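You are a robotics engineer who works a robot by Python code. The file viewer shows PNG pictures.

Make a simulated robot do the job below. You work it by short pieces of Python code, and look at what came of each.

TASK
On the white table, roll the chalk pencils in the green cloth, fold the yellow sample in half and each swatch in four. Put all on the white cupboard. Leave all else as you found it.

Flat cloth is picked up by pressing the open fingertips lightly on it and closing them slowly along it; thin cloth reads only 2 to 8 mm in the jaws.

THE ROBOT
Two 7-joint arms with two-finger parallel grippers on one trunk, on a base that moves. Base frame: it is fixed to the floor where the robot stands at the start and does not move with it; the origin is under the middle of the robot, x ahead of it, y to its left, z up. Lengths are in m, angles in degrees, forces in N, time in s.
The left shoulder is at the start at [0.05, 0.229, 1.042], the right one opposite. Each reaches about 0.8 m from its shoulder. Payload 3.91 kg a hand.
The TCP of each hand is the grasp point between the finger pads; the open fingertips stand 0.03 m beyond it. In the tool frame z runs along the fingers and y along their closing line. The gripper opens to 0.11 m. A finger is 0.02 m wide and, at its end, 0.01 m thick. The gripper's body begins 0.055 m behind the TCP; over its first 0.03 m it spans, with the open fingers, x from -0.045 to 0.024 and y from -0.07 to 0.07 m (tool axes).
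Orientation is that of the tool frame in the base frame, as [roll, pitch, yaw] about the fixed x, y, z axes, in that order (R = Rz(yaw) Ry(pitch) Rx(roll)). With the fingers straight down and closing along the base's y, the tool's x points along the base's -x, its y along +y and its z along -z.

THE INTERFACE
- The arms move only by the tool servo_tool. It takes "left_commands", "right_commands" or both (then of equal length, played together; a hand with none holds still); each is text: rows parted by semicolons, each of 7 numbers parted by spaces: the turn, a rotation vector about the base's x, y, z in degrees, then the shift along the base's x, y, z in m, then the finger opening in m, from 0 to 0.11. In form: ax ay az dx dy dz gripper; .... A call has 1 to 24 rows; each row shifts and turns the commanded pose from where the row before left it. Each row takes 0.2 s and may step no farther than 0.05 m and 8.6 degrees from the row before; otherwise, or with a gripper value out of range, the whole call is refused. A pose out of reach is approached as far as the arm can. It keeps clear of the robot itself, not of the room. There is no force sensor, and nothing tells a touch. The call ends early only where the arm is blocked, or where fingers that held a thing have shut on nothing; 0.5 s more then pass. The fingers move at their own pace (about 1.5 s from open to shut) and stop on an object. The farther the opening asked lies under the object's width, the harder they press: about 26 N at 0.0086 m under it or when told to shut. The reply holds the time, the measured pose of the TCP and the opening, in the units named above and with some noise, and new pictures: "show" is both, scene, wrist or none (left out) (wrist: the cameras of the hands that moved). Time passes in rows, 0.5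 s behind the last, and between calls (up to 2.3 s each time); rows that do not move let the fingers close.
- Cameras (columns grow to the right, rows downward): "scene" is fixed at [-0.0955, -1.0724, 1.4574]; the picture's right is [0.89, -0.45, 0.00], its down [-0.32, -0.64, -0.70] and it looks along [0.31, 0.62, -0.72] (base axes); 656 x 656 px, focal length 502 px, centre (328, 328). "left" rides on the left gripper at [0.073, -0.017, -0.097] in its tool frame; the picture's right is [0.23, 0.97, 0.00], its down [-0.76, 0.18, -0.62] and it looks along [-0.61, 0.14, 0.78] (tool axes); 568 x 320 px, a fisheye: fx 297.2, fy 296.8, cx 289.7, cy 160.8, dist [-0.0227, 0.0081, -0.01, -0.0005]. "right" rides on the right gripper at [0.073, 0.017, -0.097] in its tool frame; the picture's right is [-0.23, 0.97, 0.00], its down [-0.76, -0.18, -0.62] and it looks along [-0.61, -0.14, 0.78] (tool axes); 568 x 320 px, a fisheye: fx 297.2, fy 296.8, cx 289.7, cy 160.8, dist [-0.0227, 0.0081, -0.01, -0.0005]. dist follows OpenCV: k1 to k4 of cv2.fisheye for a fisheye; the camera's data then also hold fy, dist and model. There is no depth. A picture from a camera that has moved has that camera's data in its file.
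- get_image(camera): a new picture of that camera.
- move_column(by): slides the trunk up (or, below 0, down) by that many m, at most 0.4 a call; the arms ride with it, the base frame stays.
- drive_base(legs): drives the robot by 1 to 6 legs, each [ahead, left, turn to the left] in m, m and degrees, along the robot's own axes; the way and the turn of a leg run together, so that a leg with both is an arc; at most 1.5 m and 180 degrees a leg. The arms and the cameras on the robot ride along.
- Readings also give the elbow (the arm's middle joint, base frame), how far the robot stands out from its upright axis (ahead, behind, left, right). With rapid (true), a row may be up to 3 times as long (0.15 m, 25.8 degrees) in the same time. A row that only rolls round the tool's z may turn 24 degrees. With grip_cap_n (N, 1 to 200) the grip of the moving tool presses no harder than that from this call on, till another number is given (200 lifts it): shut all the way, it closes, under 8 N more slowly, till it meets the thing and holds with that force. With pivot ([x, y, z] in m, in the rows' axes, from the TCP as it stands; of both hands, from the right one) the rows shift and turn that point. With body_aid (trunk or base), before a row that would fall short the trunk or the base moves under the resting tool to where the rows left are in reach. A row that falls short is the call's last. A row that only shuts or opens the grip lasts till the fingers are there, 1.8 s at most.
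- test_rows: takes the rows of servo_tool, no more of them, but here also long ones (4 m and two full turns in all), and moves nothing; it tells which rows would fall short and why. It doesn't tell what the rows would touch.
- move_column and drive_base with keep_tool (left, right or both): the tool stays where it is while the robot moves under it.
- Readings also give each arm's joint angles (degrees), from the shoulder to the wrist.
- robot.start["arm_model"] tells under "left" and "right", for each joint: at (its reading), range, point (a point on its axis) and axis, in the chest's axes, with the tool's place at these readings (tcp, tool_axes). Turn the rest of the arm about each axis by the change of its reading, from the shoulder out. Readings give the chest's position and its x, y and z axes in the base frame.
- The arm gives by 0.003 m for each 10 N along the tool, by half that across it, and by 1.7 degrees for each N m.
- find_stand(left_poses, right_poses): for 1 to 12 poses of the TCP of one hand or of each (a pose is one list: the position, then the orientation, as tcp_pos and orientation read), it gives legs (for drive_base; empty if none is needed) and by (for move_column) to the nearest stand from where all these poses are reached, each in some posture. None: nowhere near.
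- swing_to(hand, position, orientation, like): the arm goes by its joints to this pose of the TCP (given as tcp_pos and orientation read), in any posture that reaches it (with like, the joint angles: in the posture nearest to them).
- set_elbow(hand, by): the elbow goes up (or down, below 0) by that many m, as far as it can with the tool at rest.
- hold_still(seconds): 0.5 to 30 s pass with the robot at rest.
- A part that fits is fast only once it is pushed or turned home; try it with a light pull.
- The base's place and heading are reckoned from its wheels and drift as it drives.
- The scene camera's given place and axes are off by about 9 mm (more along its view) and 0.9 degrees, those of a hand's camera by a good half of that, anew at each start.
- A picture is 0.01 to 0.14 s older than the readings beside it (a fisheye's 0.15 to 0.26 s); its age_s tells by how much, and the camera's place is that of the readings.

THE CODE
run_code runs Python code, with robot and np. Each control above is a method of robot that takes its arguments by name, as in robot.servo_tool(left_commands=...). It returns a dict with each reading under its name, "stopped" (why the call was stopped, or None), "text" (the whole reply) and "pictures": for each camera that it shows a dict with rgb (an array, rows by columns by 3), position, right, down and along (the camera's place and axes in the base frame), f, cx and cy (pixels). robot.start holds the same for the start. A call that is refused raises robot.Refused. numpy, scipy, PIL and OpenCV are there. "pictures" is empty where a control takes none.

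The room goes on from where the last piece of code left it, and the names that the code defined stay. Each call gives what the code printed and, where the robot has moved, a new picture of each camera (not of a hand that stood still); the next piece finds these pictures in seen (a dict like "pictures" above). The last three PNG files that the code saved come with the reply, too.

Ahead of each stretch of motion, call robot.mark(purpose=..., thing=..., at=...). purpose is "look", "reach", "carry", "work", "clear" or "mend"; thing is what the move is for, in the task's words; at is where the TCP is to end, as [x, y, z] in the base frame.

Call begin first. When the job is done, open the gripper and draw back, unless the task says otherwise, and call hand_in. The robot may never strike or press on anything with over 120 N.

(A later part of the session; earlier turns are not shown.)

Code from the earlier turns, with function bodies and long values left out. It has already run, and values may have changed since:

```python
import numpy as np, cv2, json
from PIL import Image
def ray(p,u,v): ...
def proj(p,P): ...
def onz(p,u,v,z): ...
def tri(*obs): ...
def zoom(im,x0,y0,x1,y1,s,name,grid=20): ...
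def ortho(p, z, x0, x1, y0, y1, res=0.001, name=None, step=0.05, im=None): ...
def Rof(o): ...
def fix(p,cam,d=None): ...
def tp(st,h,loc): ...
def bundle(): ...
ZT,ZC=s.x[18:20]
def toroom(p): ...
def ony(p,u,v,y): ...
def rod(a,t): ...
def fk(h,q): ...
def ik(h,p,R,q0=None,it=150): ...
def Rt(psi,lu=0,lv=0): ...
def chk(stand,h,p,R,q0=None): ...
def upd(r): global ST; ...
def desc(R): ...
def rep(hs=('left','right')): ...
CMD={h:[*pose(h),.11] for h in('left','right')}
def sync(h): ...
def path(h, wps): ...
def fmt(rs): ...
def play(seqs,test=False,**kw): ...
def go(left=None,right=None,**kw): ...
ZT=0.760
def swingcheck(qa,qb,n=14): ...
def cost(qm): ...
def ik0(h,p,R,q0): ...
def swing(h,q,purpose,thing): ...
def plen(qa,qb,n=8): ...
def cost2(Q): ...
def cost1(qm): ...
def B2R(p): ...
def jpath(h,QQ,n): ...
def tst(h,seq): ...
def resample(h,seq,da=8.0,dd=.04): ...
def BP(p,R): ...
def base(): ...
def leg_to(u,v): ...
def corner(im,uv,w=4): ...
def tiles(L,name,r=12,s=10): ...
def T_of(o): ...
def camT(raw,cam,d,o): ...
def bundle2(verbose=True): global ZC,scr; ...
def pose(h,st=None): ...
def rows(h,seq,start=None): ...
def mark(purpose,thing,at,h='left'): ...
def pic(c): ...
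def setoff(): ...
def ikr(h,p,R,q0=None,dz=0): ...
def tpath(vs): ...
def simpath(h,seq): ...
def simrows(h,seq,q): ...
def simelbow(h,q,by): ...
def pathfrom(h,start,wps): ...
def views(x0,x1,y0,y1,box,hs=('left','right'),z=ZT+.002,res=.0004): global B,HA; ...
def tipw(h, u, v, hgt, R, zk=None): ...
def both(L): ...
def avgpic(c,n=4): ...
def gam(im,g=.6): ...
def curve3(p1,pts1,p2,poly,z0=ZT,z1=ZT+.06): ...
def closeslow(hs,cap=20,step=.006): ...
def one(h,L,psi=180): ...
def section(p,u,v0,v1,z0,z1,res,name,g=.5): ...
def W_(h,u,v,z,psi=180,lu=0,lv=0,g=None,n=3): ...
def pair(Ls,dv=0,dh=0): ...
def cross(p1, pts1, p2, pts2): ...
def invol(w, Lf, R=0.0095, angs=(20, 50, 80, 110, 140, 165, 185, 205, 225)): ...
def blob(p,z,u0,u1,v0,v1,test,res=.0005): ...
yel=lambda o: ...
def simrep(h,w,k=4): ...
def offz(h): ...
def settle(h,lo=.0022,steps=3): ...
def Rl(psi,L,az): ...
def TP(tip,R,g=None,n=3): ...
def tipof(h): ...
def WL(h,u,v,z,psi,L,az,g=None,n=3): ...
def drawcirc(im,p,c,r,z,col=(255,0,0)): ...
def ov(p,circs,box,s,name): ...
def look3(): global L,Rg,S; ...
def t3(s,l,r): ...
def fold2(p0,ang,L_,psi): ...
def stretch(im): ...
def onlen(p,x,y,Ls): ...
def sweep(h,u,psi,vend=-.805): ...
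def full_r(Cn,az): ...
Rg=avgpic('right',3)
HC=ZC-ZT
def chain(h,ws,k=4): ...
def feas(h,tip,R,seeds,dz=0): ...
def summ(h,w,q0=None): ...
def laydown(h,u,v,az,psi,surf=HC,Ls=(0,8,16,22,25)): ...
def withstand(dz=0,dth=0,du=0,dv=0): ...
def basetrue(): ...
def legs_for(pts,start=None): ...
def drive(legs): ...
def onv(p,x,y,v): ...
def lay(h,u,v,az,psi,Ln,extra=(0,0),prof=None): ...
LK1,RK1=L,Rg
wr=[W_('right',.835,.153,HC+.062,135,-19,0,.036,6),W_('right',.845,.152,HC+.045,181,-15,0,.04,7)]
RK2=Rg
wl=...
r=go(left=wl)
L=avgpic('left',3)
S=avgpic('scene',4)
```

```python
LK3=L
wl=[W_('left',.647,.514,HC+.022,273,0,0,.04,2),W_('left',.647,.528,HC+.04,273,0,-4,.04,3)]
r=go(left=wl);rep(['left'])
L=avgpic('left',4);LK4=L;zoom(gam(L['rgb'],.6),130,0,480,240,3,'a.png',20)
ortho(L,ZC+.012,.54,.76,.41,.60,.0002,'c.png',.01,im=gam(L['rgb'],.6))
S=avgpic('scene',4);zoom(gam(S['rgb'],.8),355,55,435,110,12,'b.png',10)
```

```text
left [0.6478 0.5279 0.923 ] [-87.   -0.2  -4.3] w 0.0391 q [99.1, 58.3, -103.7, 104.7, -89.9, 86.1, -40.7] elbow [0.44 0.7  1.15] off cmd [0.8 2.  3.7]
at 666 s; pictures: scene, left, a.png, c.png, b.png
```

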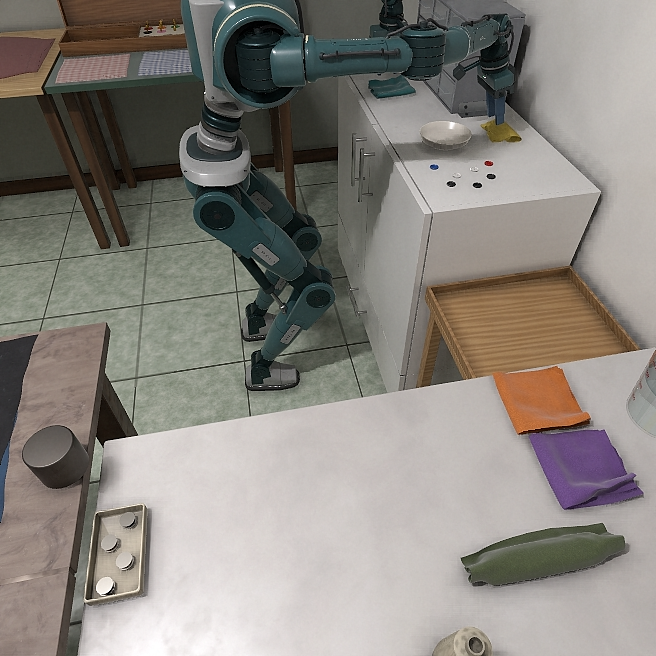

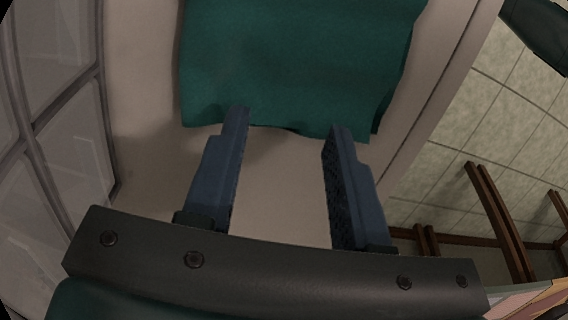

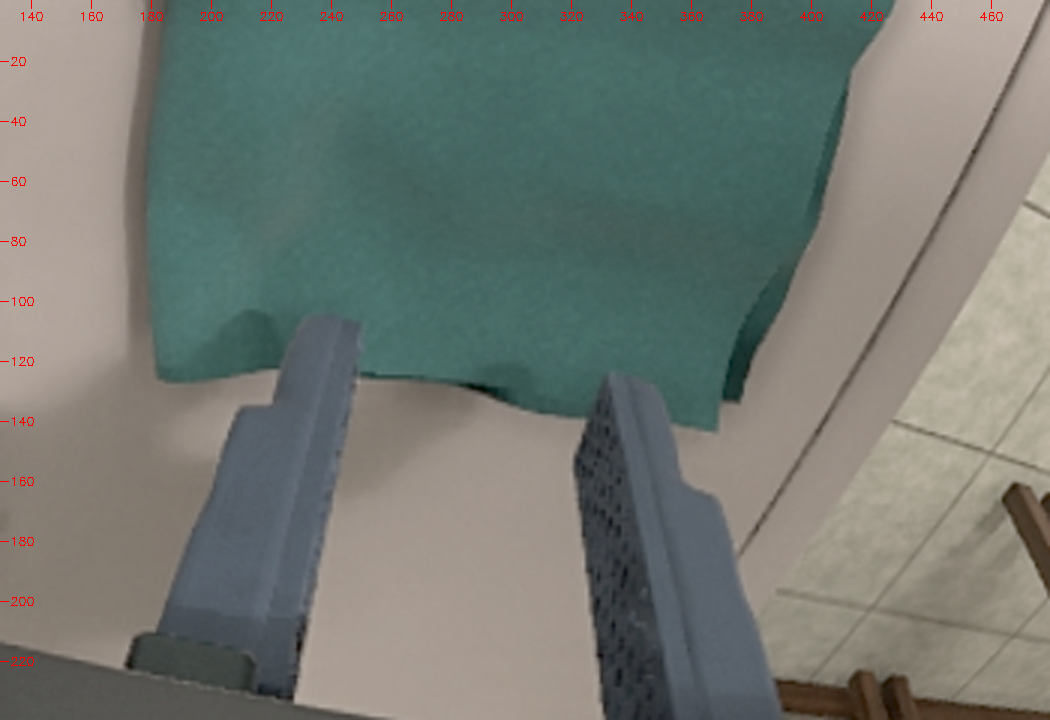

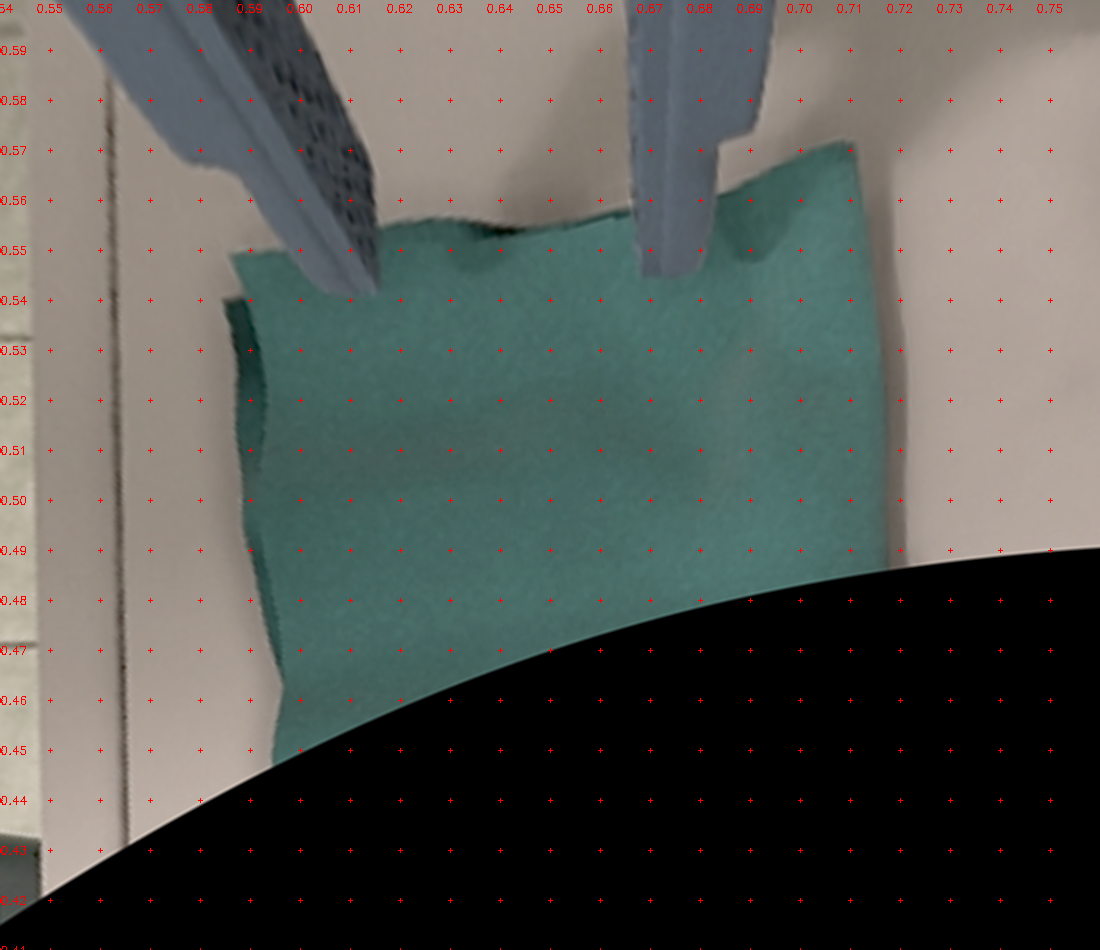

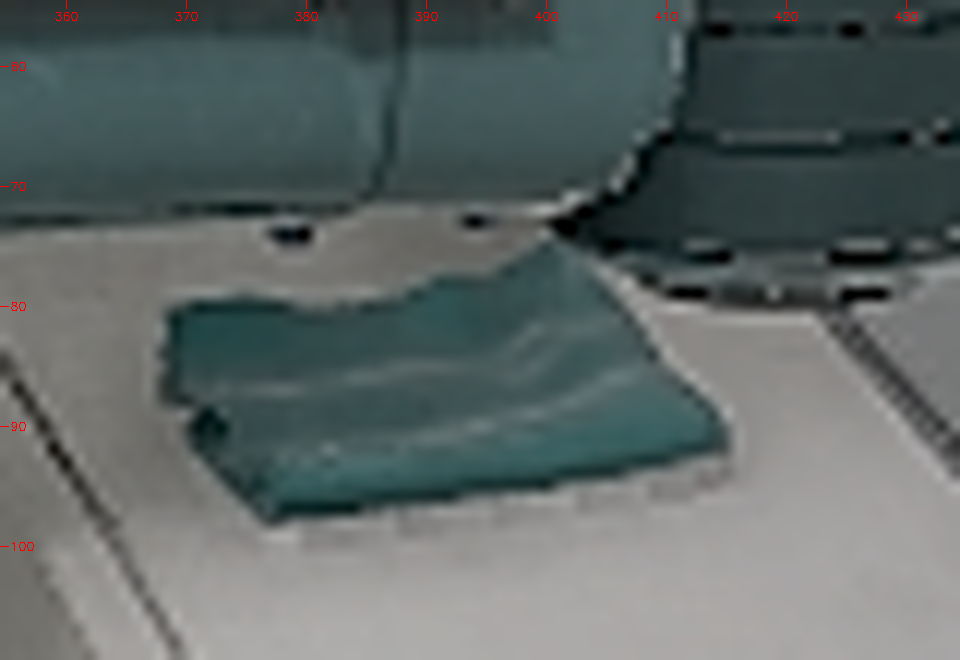

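```python
wl=[W_('left',.652,.538,HC+.025,276,0,-3,.062,3),W_('left',.652,.545,HC+.003,276,0,0,.062,4),W_('left',.652,.545,HC+.0025,276,0,0,.062,3)]
mark('work','teal swatch',(.652,.545,.882))
r=go(left=wl);rep(['left'])
mark('clear','teal swatch',(.62,.53,.98))
r=go(left=[W_('left',.652,.544,HC+.02,276,0,0,.062,2),W_('left',.635,.52,HC+.085,290,-2,0,.05,4)]);rep(['left'])
L=avgpic('left',4);LK5=L;zoom(gam(L['rgb'],.6),130,0,480,240,3,'a.png',20)
S=avgpic('scene',4);zoom(gam(S['rgb'],.8),355,55,435,110,12,'b.png',10)
```

```text
left [0.6536 0.5466 0.8863] [-83.9  -0.1  -0.1] w 0.0619 q [96.0, 60.7, -106.1, 101.3, -89.3, 78.8, -43.6] elbow [0.43 0.71 1.13] off cmd [1.6 1.6 4.5]
left [0.635  0.5214 0.9681] [-69.8  -2.2  -0.3] w 0.0498 q [105.4, 61.8, -102.6, 109.0, -84.7, 87.3, -23.2] elbow [0.42 0.71 1.16] off cmd [1.  1.4 3.8]
at 670 s; pictures: scene, left, a.png, b.png
```

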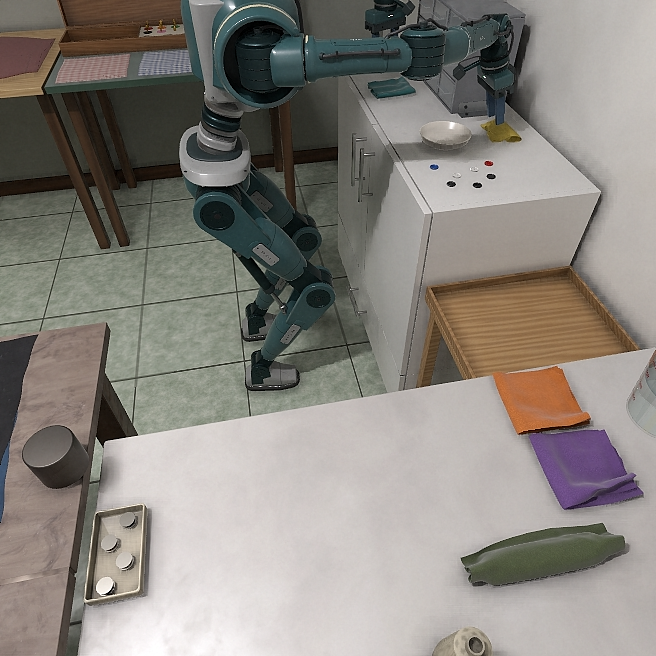

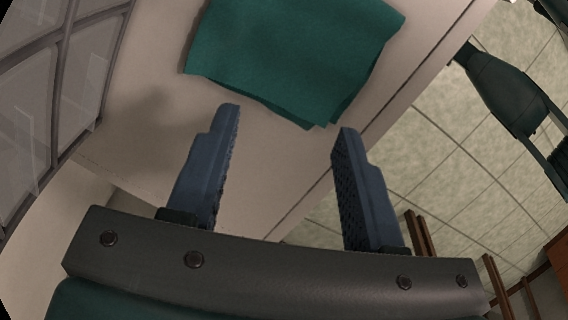

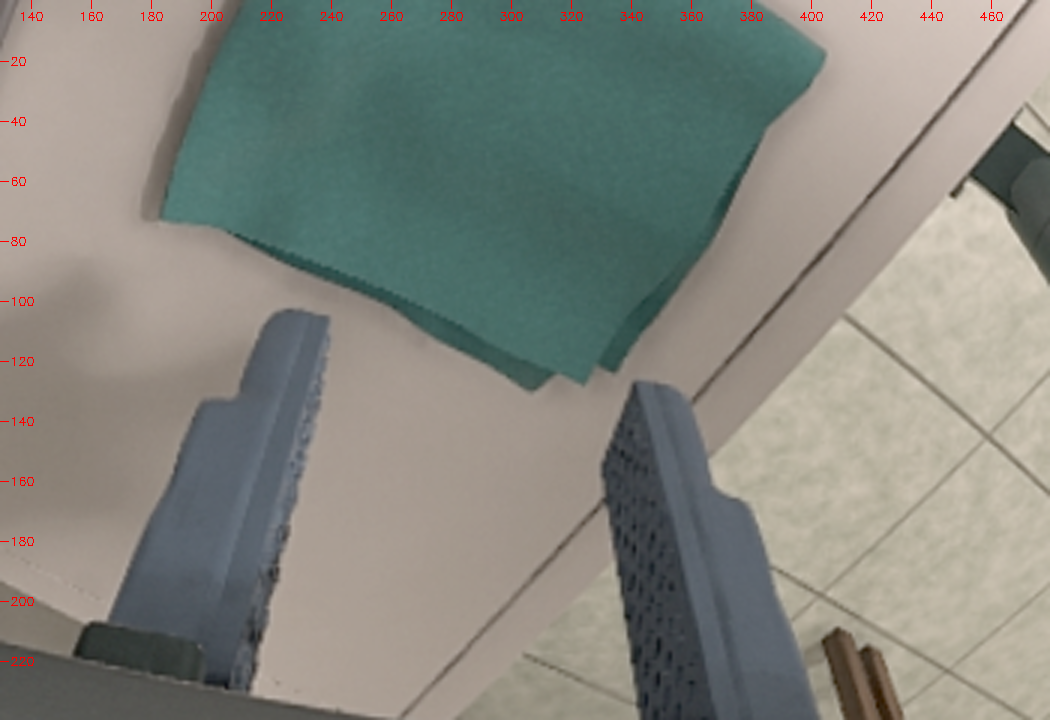

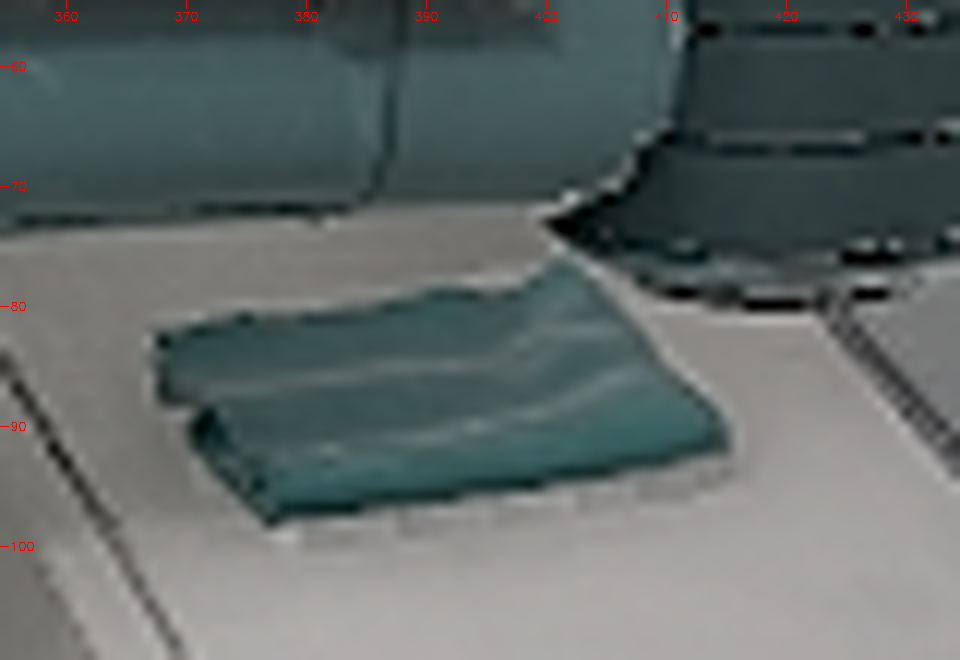

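```python
HC=.0905;ZC=ZT+HC
wr=[W_('right',.85,.125,HC+.05,225,-13,-12,.06,6),W_('right',.858,.085,HC+.035,270,-10,-30,.085,8)]
summ('right',wr)
r=go(right=wr,test=True)
if 'every row' in r['text']:
    mark('look','yellow sample',(.853,.07,.912),'right')
    r=go(right=wr);rep(['right'])
    Rg=avgpic('right',8);RK3=Rg
    zoom(gam(Rg['rgb'],.6),180,60,400,210,5,'a.png',10)
```

```text
err 0.0 margins [79. 36. 50. 44. 58. 43. 97.] elbow zmin 1.08 last [ 81.  25. -80.  46. 106. -70. -75.] [ 0.53 -0.11  1.08]
every row is in reach
right [0.8554 0.0685 0.9087] [-90.2 -11.2 -30.3] w 0.0847 q [80.4, 24.6, -78.8, 45.1, 104.8, -70.1, -75.2] elbow [ 0.54 -0.12  1.08] off cmd [ 2.4 -1.6 -0.8]
at 673 s; pictures: scene, right, a.png
```

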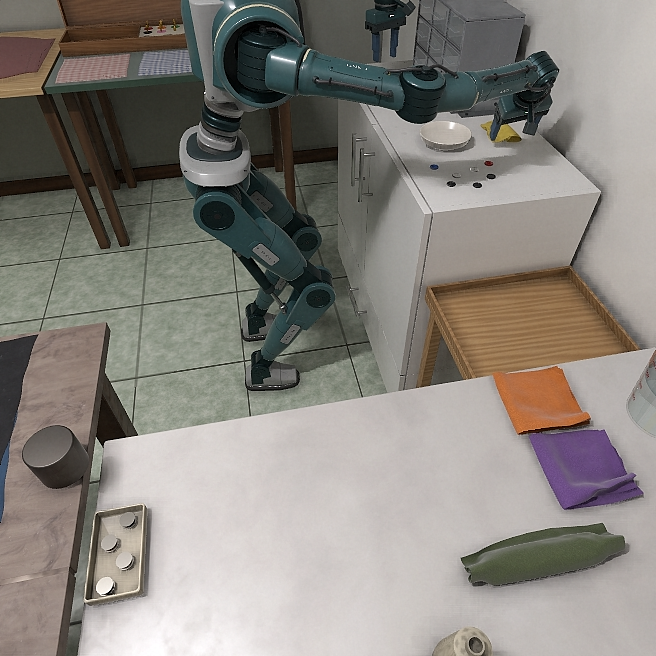

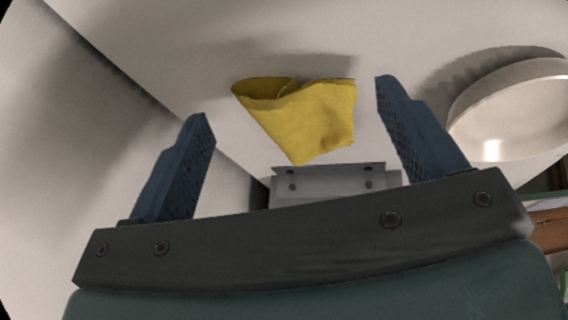

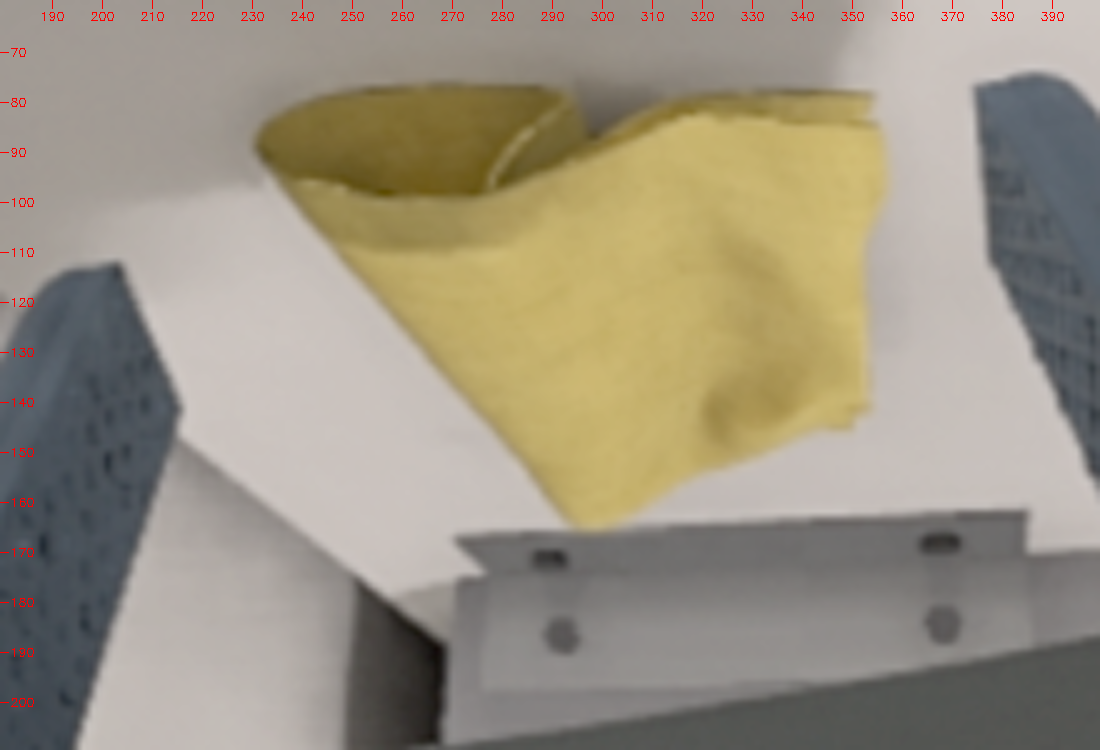

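```python
def yf(uc,hh,n,v=.150,lv=0): return W_('right',uc+.0476-.002,v,HC+.0155+hh,270,-18,lv,.08,n)
wr=[yf(.835,.028,5,.125,-12),yf(.839,.014,3),yf(.839,.0035,3)]
summ('right',wr)
r=go(right=wr,test=True)
if 'every row' in r['text']:
    mark('mend','yellow sample',(.877,.15,.897),'right')
    r=go(right=wr);rep(['right'])
    Rg=avgpic('right',4)
    zoom(gam(Rg['rgb'],.6),170,0,450,220,4,'a.png',20)
    S=avgpic('scene',6);zoom(gam(S['rgb'],.7),460,100,540,155,13,'c.png',5)
```

```text
  err 0.0 margins [ 82.  27.  51.  37.  62.  45. 101.] elbow zmin 1.09 last [ 87.   4. -96.  39.  83. -69. -53.] [ 0.56 -0.    1.11]
every row is in reach
right [0.8777 0.1487 0.8954] [-90.4 -18.    0.3] w 0.079 q [87.7, 3.6, -97.5, 37.1, 84.0, -68.9, -53.9] elbow [ 0.57 -0.01  1.11] off cmd [ 2.3 -1.3 -1.1]
at 676 s; pictures: scene, right, a.png, c.png
```

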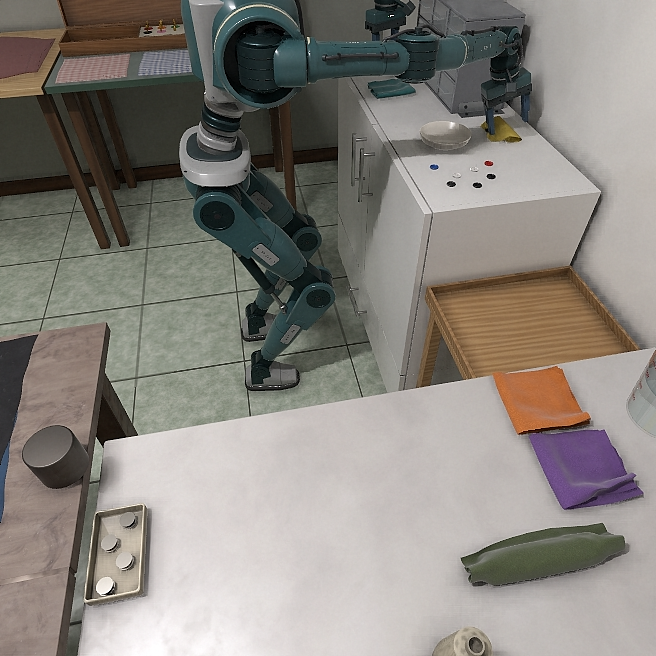

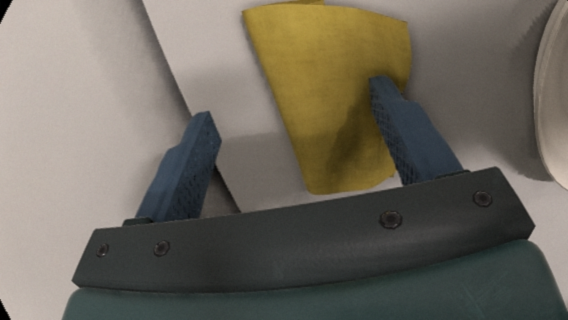

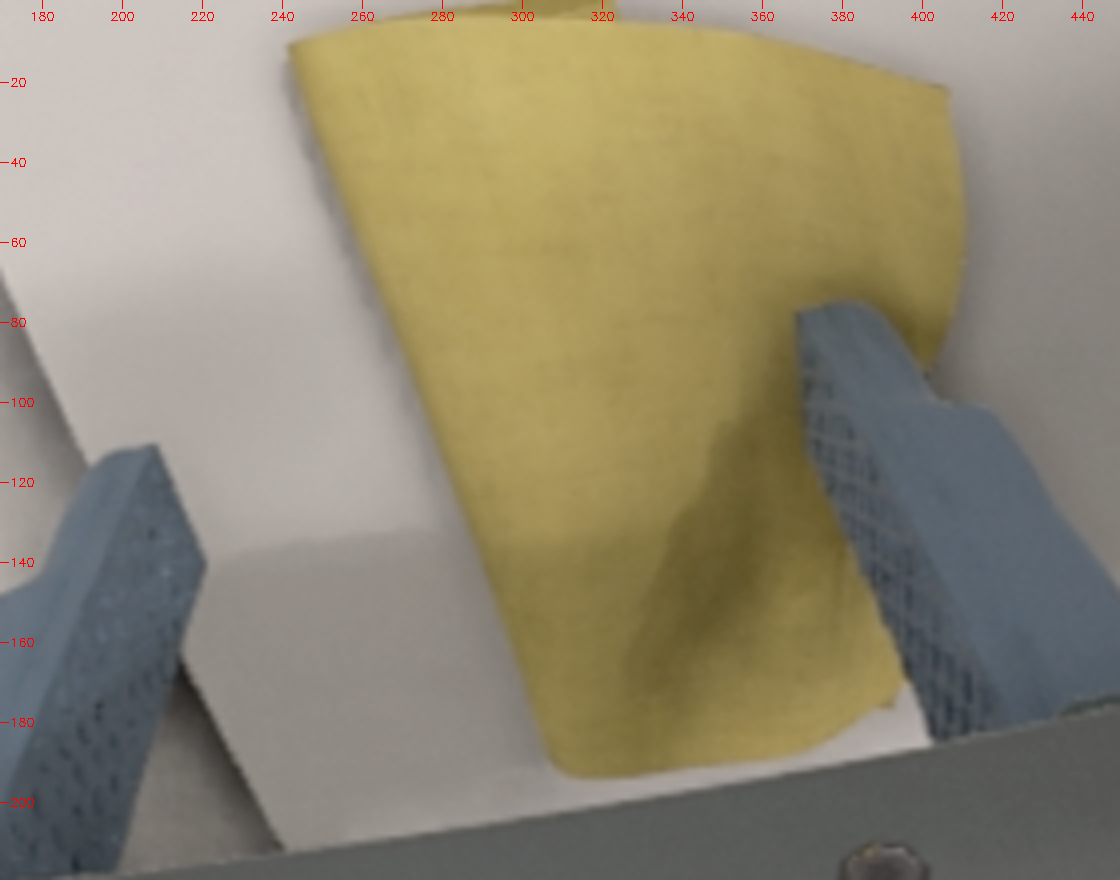

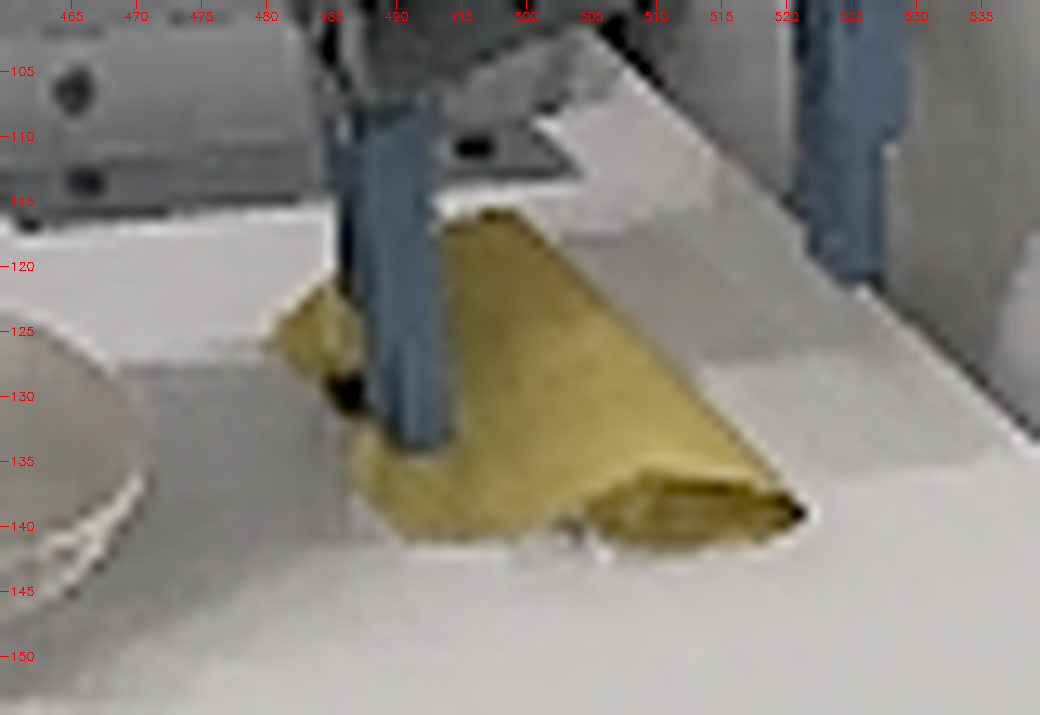

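```python
import inspect
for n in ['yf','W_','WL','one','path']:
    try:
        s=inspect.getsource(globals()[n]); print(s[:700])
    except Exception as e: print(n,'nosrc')
rep()
look3()
Image.fromarray(S['rgb']).save('a.png')
Image.fromarray(np.vstack([cv2.resize(x['rgb'],None,fx=2,fy=2,interpolation=cv2.INTER_CUBIC) for x in (L,Rg)])).save('c.png')
print(tipof('right'),tipof('left'),CMD)
```

```text
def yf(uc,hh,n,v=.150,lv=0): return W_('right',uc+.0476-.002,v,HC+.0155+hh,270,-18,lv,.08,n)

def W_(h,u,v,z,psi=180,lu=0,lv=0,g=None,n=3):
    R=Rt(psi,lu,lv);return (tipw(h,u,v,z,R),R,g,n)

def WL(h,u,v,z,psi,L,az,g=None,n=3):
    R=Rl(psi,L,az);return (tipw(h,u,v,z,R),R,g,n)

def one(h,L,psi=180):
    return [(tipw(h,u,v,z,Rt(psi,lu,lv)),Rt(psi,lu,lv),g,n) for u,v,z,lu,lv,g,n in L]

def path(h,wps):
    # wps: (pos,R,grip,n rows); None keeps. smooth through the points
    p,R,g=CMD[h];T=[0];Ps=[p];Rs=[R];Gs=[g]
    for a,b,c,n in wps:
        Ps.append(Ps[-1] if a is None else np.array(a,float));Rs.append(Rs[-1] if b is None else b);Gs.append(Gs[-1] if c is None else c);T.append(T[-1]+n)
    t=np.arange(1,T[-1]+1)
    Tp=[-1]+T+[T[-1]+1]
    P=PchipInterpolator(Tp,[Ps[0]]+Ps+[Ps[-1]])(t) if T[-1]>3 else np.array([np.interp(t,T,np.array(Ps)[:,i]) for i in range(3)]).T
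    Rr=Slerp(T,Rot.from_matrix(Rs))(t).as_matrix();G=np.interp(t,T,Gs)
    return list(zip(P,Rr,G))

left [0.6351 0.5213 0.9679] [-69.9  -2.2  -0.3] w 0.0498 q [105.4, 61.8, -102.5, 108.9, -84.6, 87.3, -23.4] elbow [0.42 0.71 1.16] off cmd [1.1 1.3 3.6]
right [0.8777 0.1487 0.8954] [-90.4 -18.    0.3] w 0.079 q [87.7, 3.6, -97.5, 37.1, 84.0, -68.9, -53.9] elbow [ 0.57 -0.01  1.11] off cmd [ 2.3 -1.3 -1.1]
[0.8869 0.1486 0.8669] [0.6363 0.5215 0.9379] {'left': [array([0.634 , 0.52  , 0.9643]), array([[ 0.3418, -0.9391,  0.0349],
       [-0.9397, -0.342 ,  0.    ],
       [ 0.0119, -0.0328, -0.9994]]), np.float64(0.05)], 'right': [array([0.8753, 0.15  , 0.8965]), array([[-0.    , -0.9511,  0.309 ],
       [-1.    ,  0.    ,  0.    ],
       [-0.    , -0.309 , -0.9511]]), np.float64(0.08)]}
at 676 s; pictures: a.png, c.png
```

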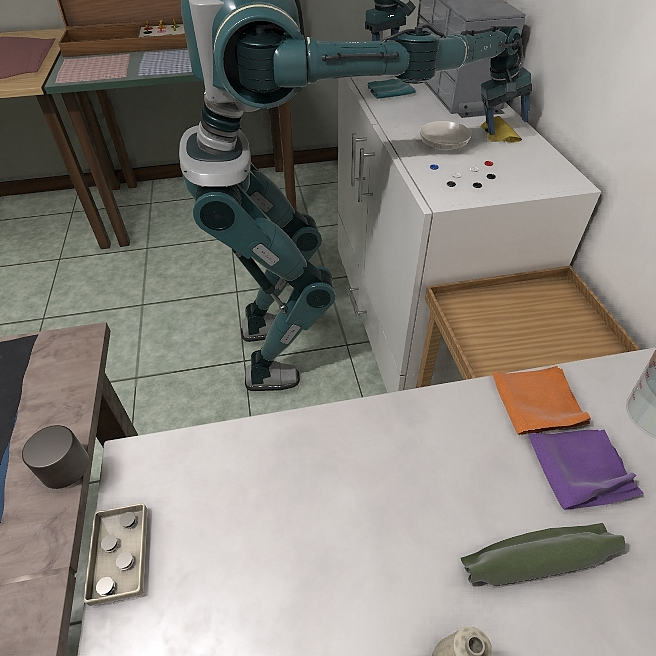

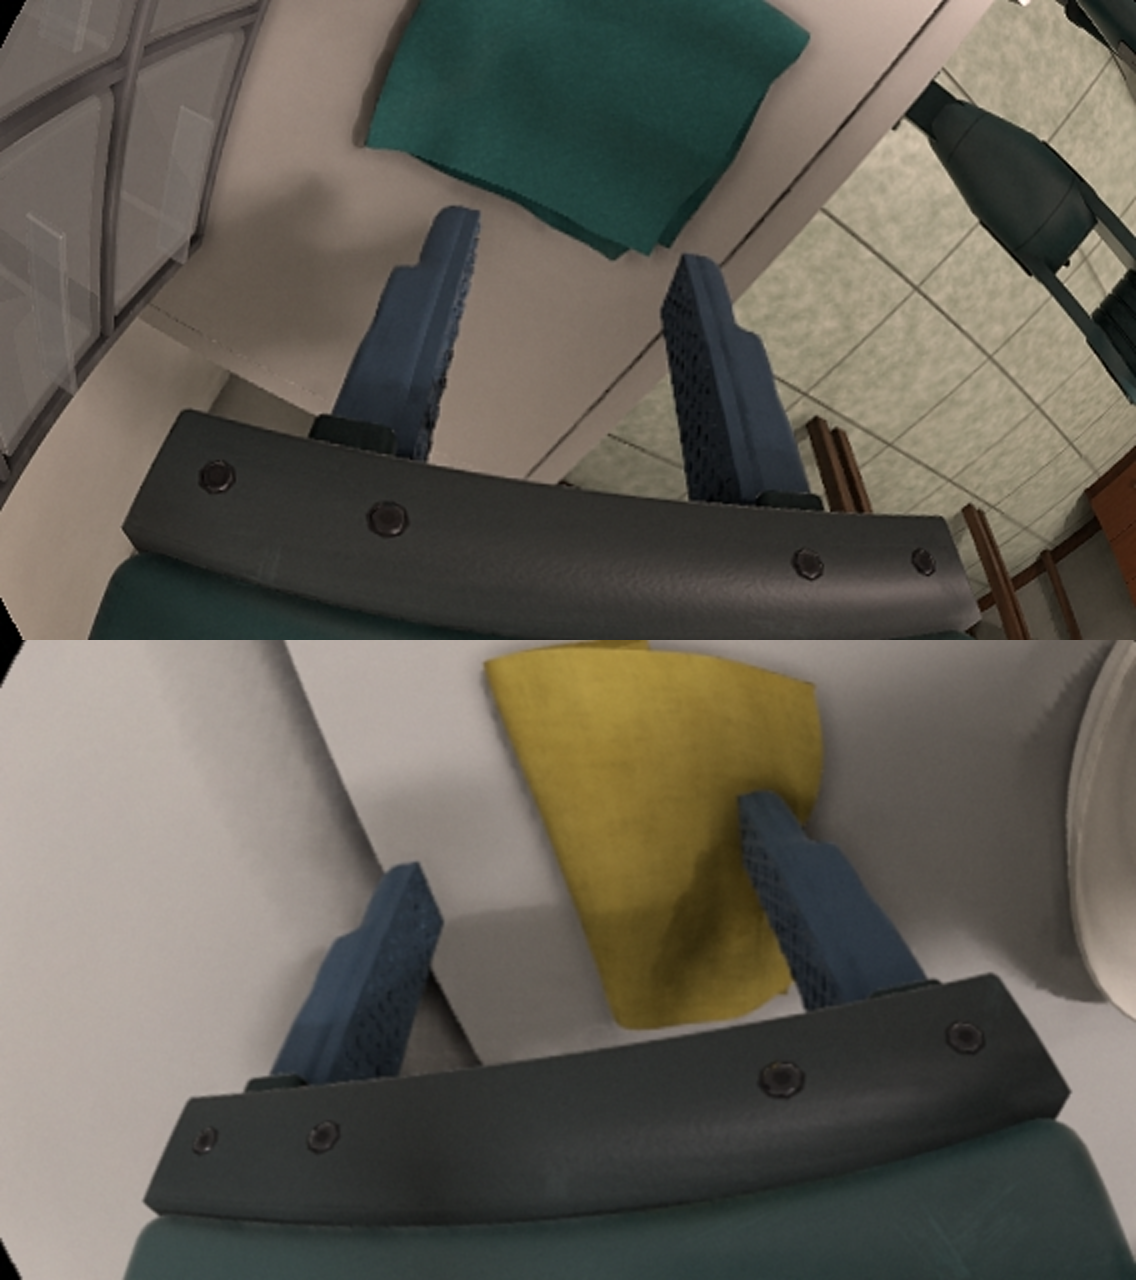

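```python
mark('mend','yellow sample',yf(.809,.001,1)[0],'right')
go(right=[yf(.839,.001,1)])
rep(('right',));print(offz('right'))
```

```text
right [0.8777 0.1489 0.8947] [-90.4 -18.    0.3] w 0.0787 q [87.6, 3.6, -97.5, 37.0, 83.9, -68.8, -53.9] elbow [ 0.57 -0.01  1.11] off cmd [ 2.4 -1.1  0.7]
0.0006953504936226818
at 676 s; pictures: scene
```

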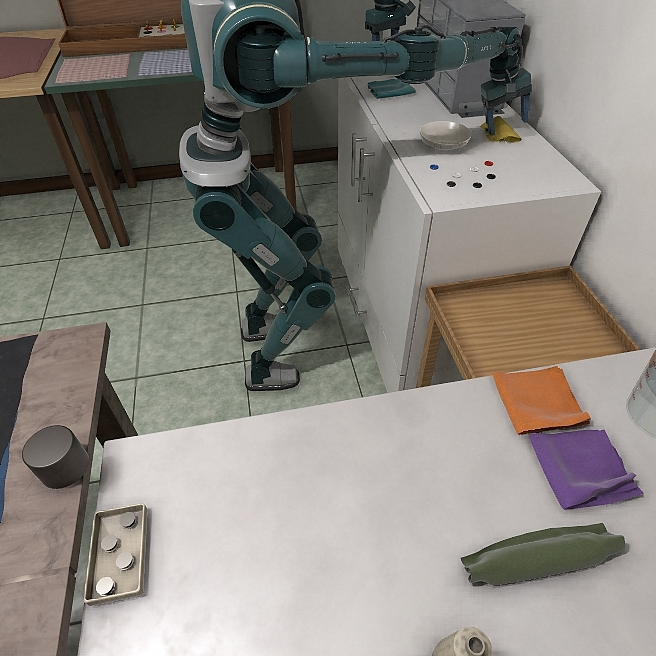

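```python
go(right=[yf(.809,.001,6)])
rep(('right',));print(offz('right'))
Rg=avgpic('right',2);S=avgpic('scene',3)
Image.fromarray(cv2.resize(Rg['rgb'],None,fx=2,fy=2,interpolation=cv2.INTER_CUBIC)).save('c.png')
zoom(gam(S['rgb']) if False else S['rgb'],440,90,560,180,9,'b.png',10)
ortho(Rg,ZC+.004,.76,.98,.05,.27,.0004,'a.png',.02)
```

```text
right [0.8483 0.149  0.8944] [-90.3 -17.9   0.3] w 0.0787 q [88.7, 10.8, -98.4, 53.5, 81.2, -69.5, -44.3] elbow [ 0.56 -0.05  1.11] off cmd [ 3.  -1.   0.4]
0.00039535049362260377
at 678 s; pictures: scene, right, c.png, b.png, a.png
```

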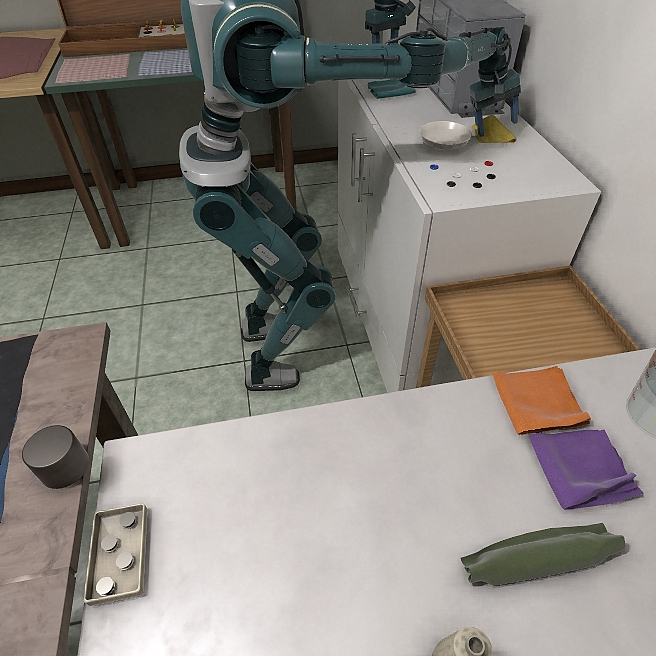

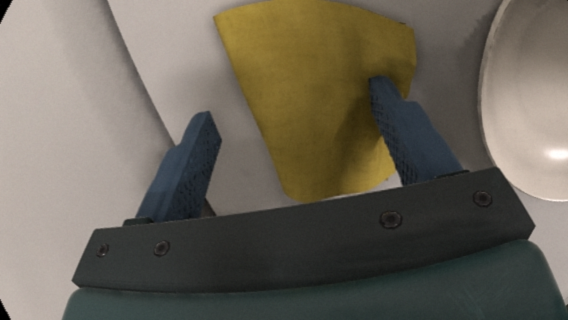

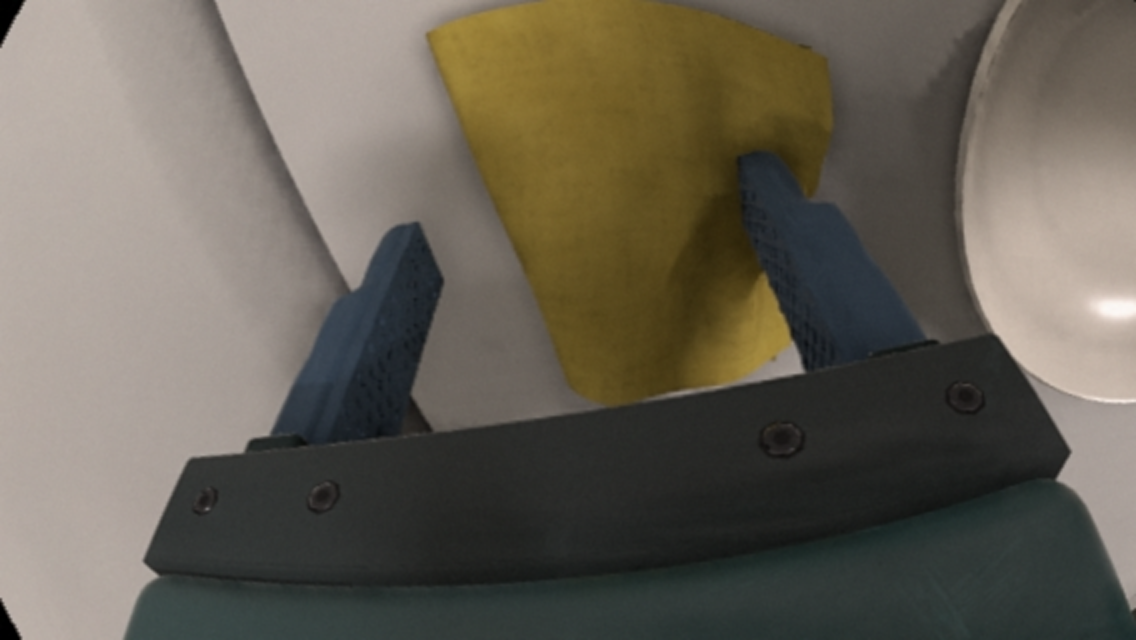

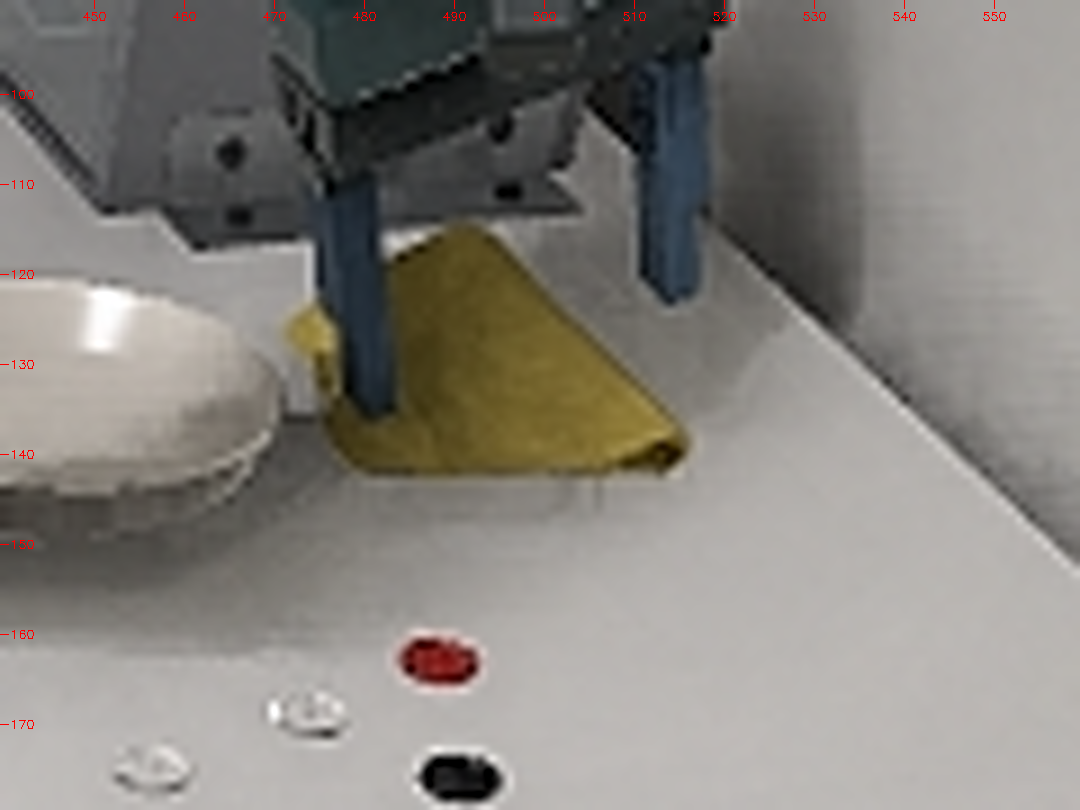

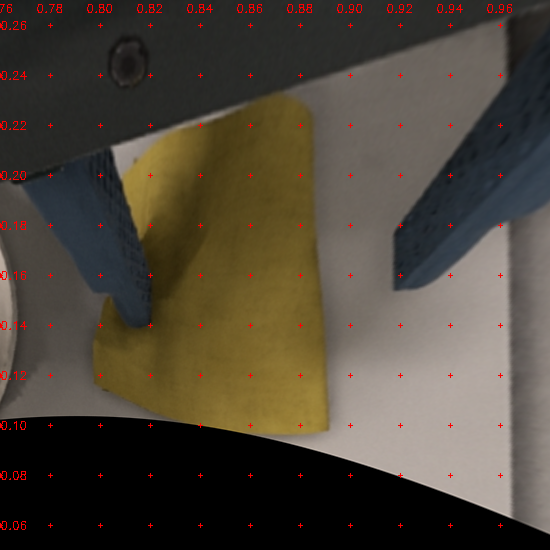

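```python
w=[yf(.809,.016,2),W_('right',.845,.085,HC+.045,270,-10,-28,.085,6)]
summ('right',w)
mark('clear','yellow sample',w[-1][0],'right')
go(right=w)
rep(('right',))
Rg=avgpic('right',3);S=avgpic('scene',3)
Image.fromarray(cv2.resize(Rg['rgb'],None,fx=2,fy=2,interpolation=cv2.INTER_CUBIC)).save('c.png')
zoom(S['rgb'],440,90,560,180,9,'b.png',10)
ortho(Rg,ZC+.004,.76,.98,.05,.27,.0004,'a.png',.02)
```

```text
err 0.0 margins [ 80.  35.  49.  52.  60.  44. 103.] elbow zmin 1.09 last [ 83.  28. -82.  54. 104. -69. -69.] [ 0.53 -0.13  1.09]
right [0.8431 0.0705 0.9197] [-90.2 -11.3 -28.1] w 0.0847 q [82.2, 27.8, -81.4, 52.9, 103.6, -69.3, -69.6] elbow [ 0.54 -0.14  1.09] off cmd [ 3.1 -0.5 -0.3]
at 680 s; pictures: scene, right, c.png, b.png, a.png
```

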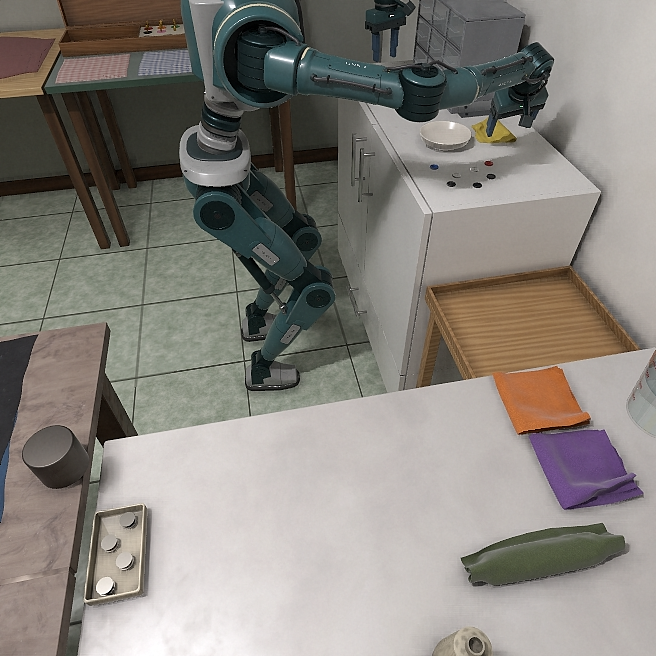

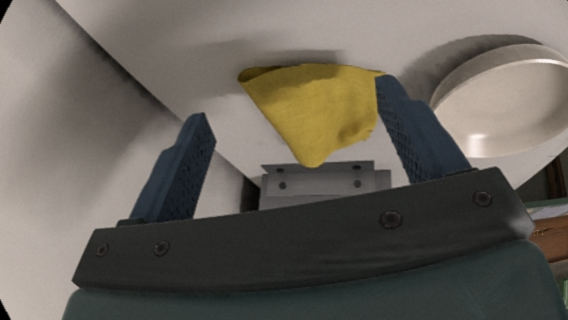

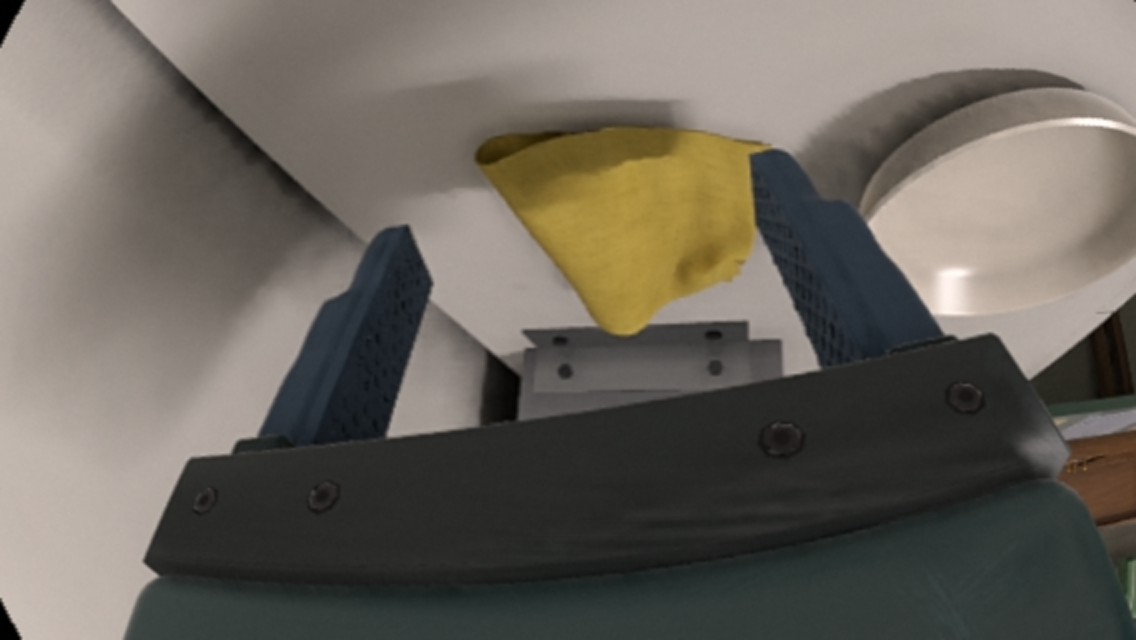

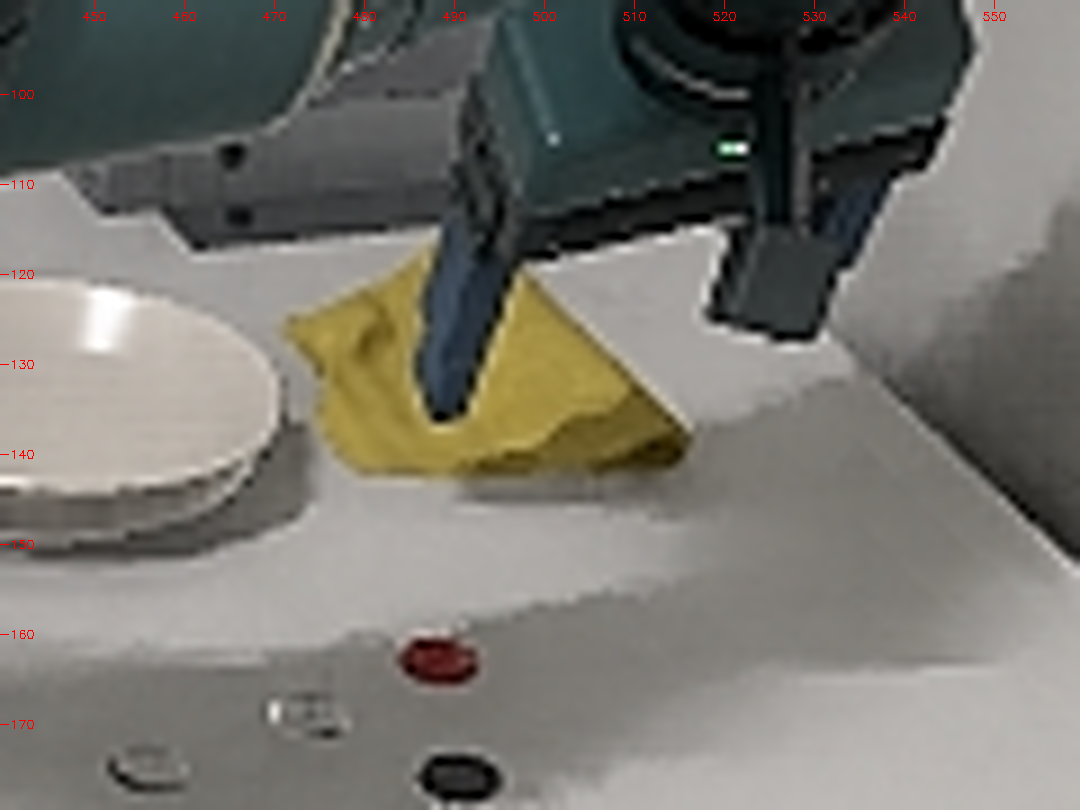

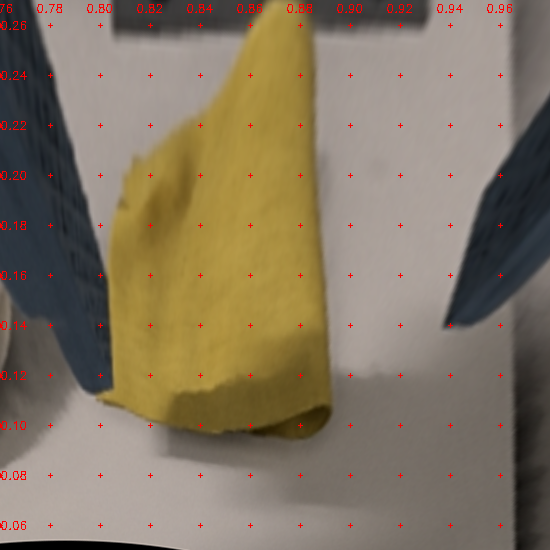

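```python
Rg=avgpic('right',6);S=avgpic('scene',6)
zoom(Rg['rgb'],220,40,400,190,6,'a.png',10)
zoom(S['rgb'],460,105,530,155,14,'b.png',5)
print(Rg['position'],S['position'])
print(tri((Rg,310,166),(S,491,114.5)))
Ry1=Rg
```

```text
[ 0.8139 -0.0355  0.9691] [ 0.1819 -1.0598  1.47  ]
(array([0.855 , 0.1711, 0.8891]), [0.002013341646225543, 0.0020133416462256234])
at 680 s; pictures: a.png, b.png
```

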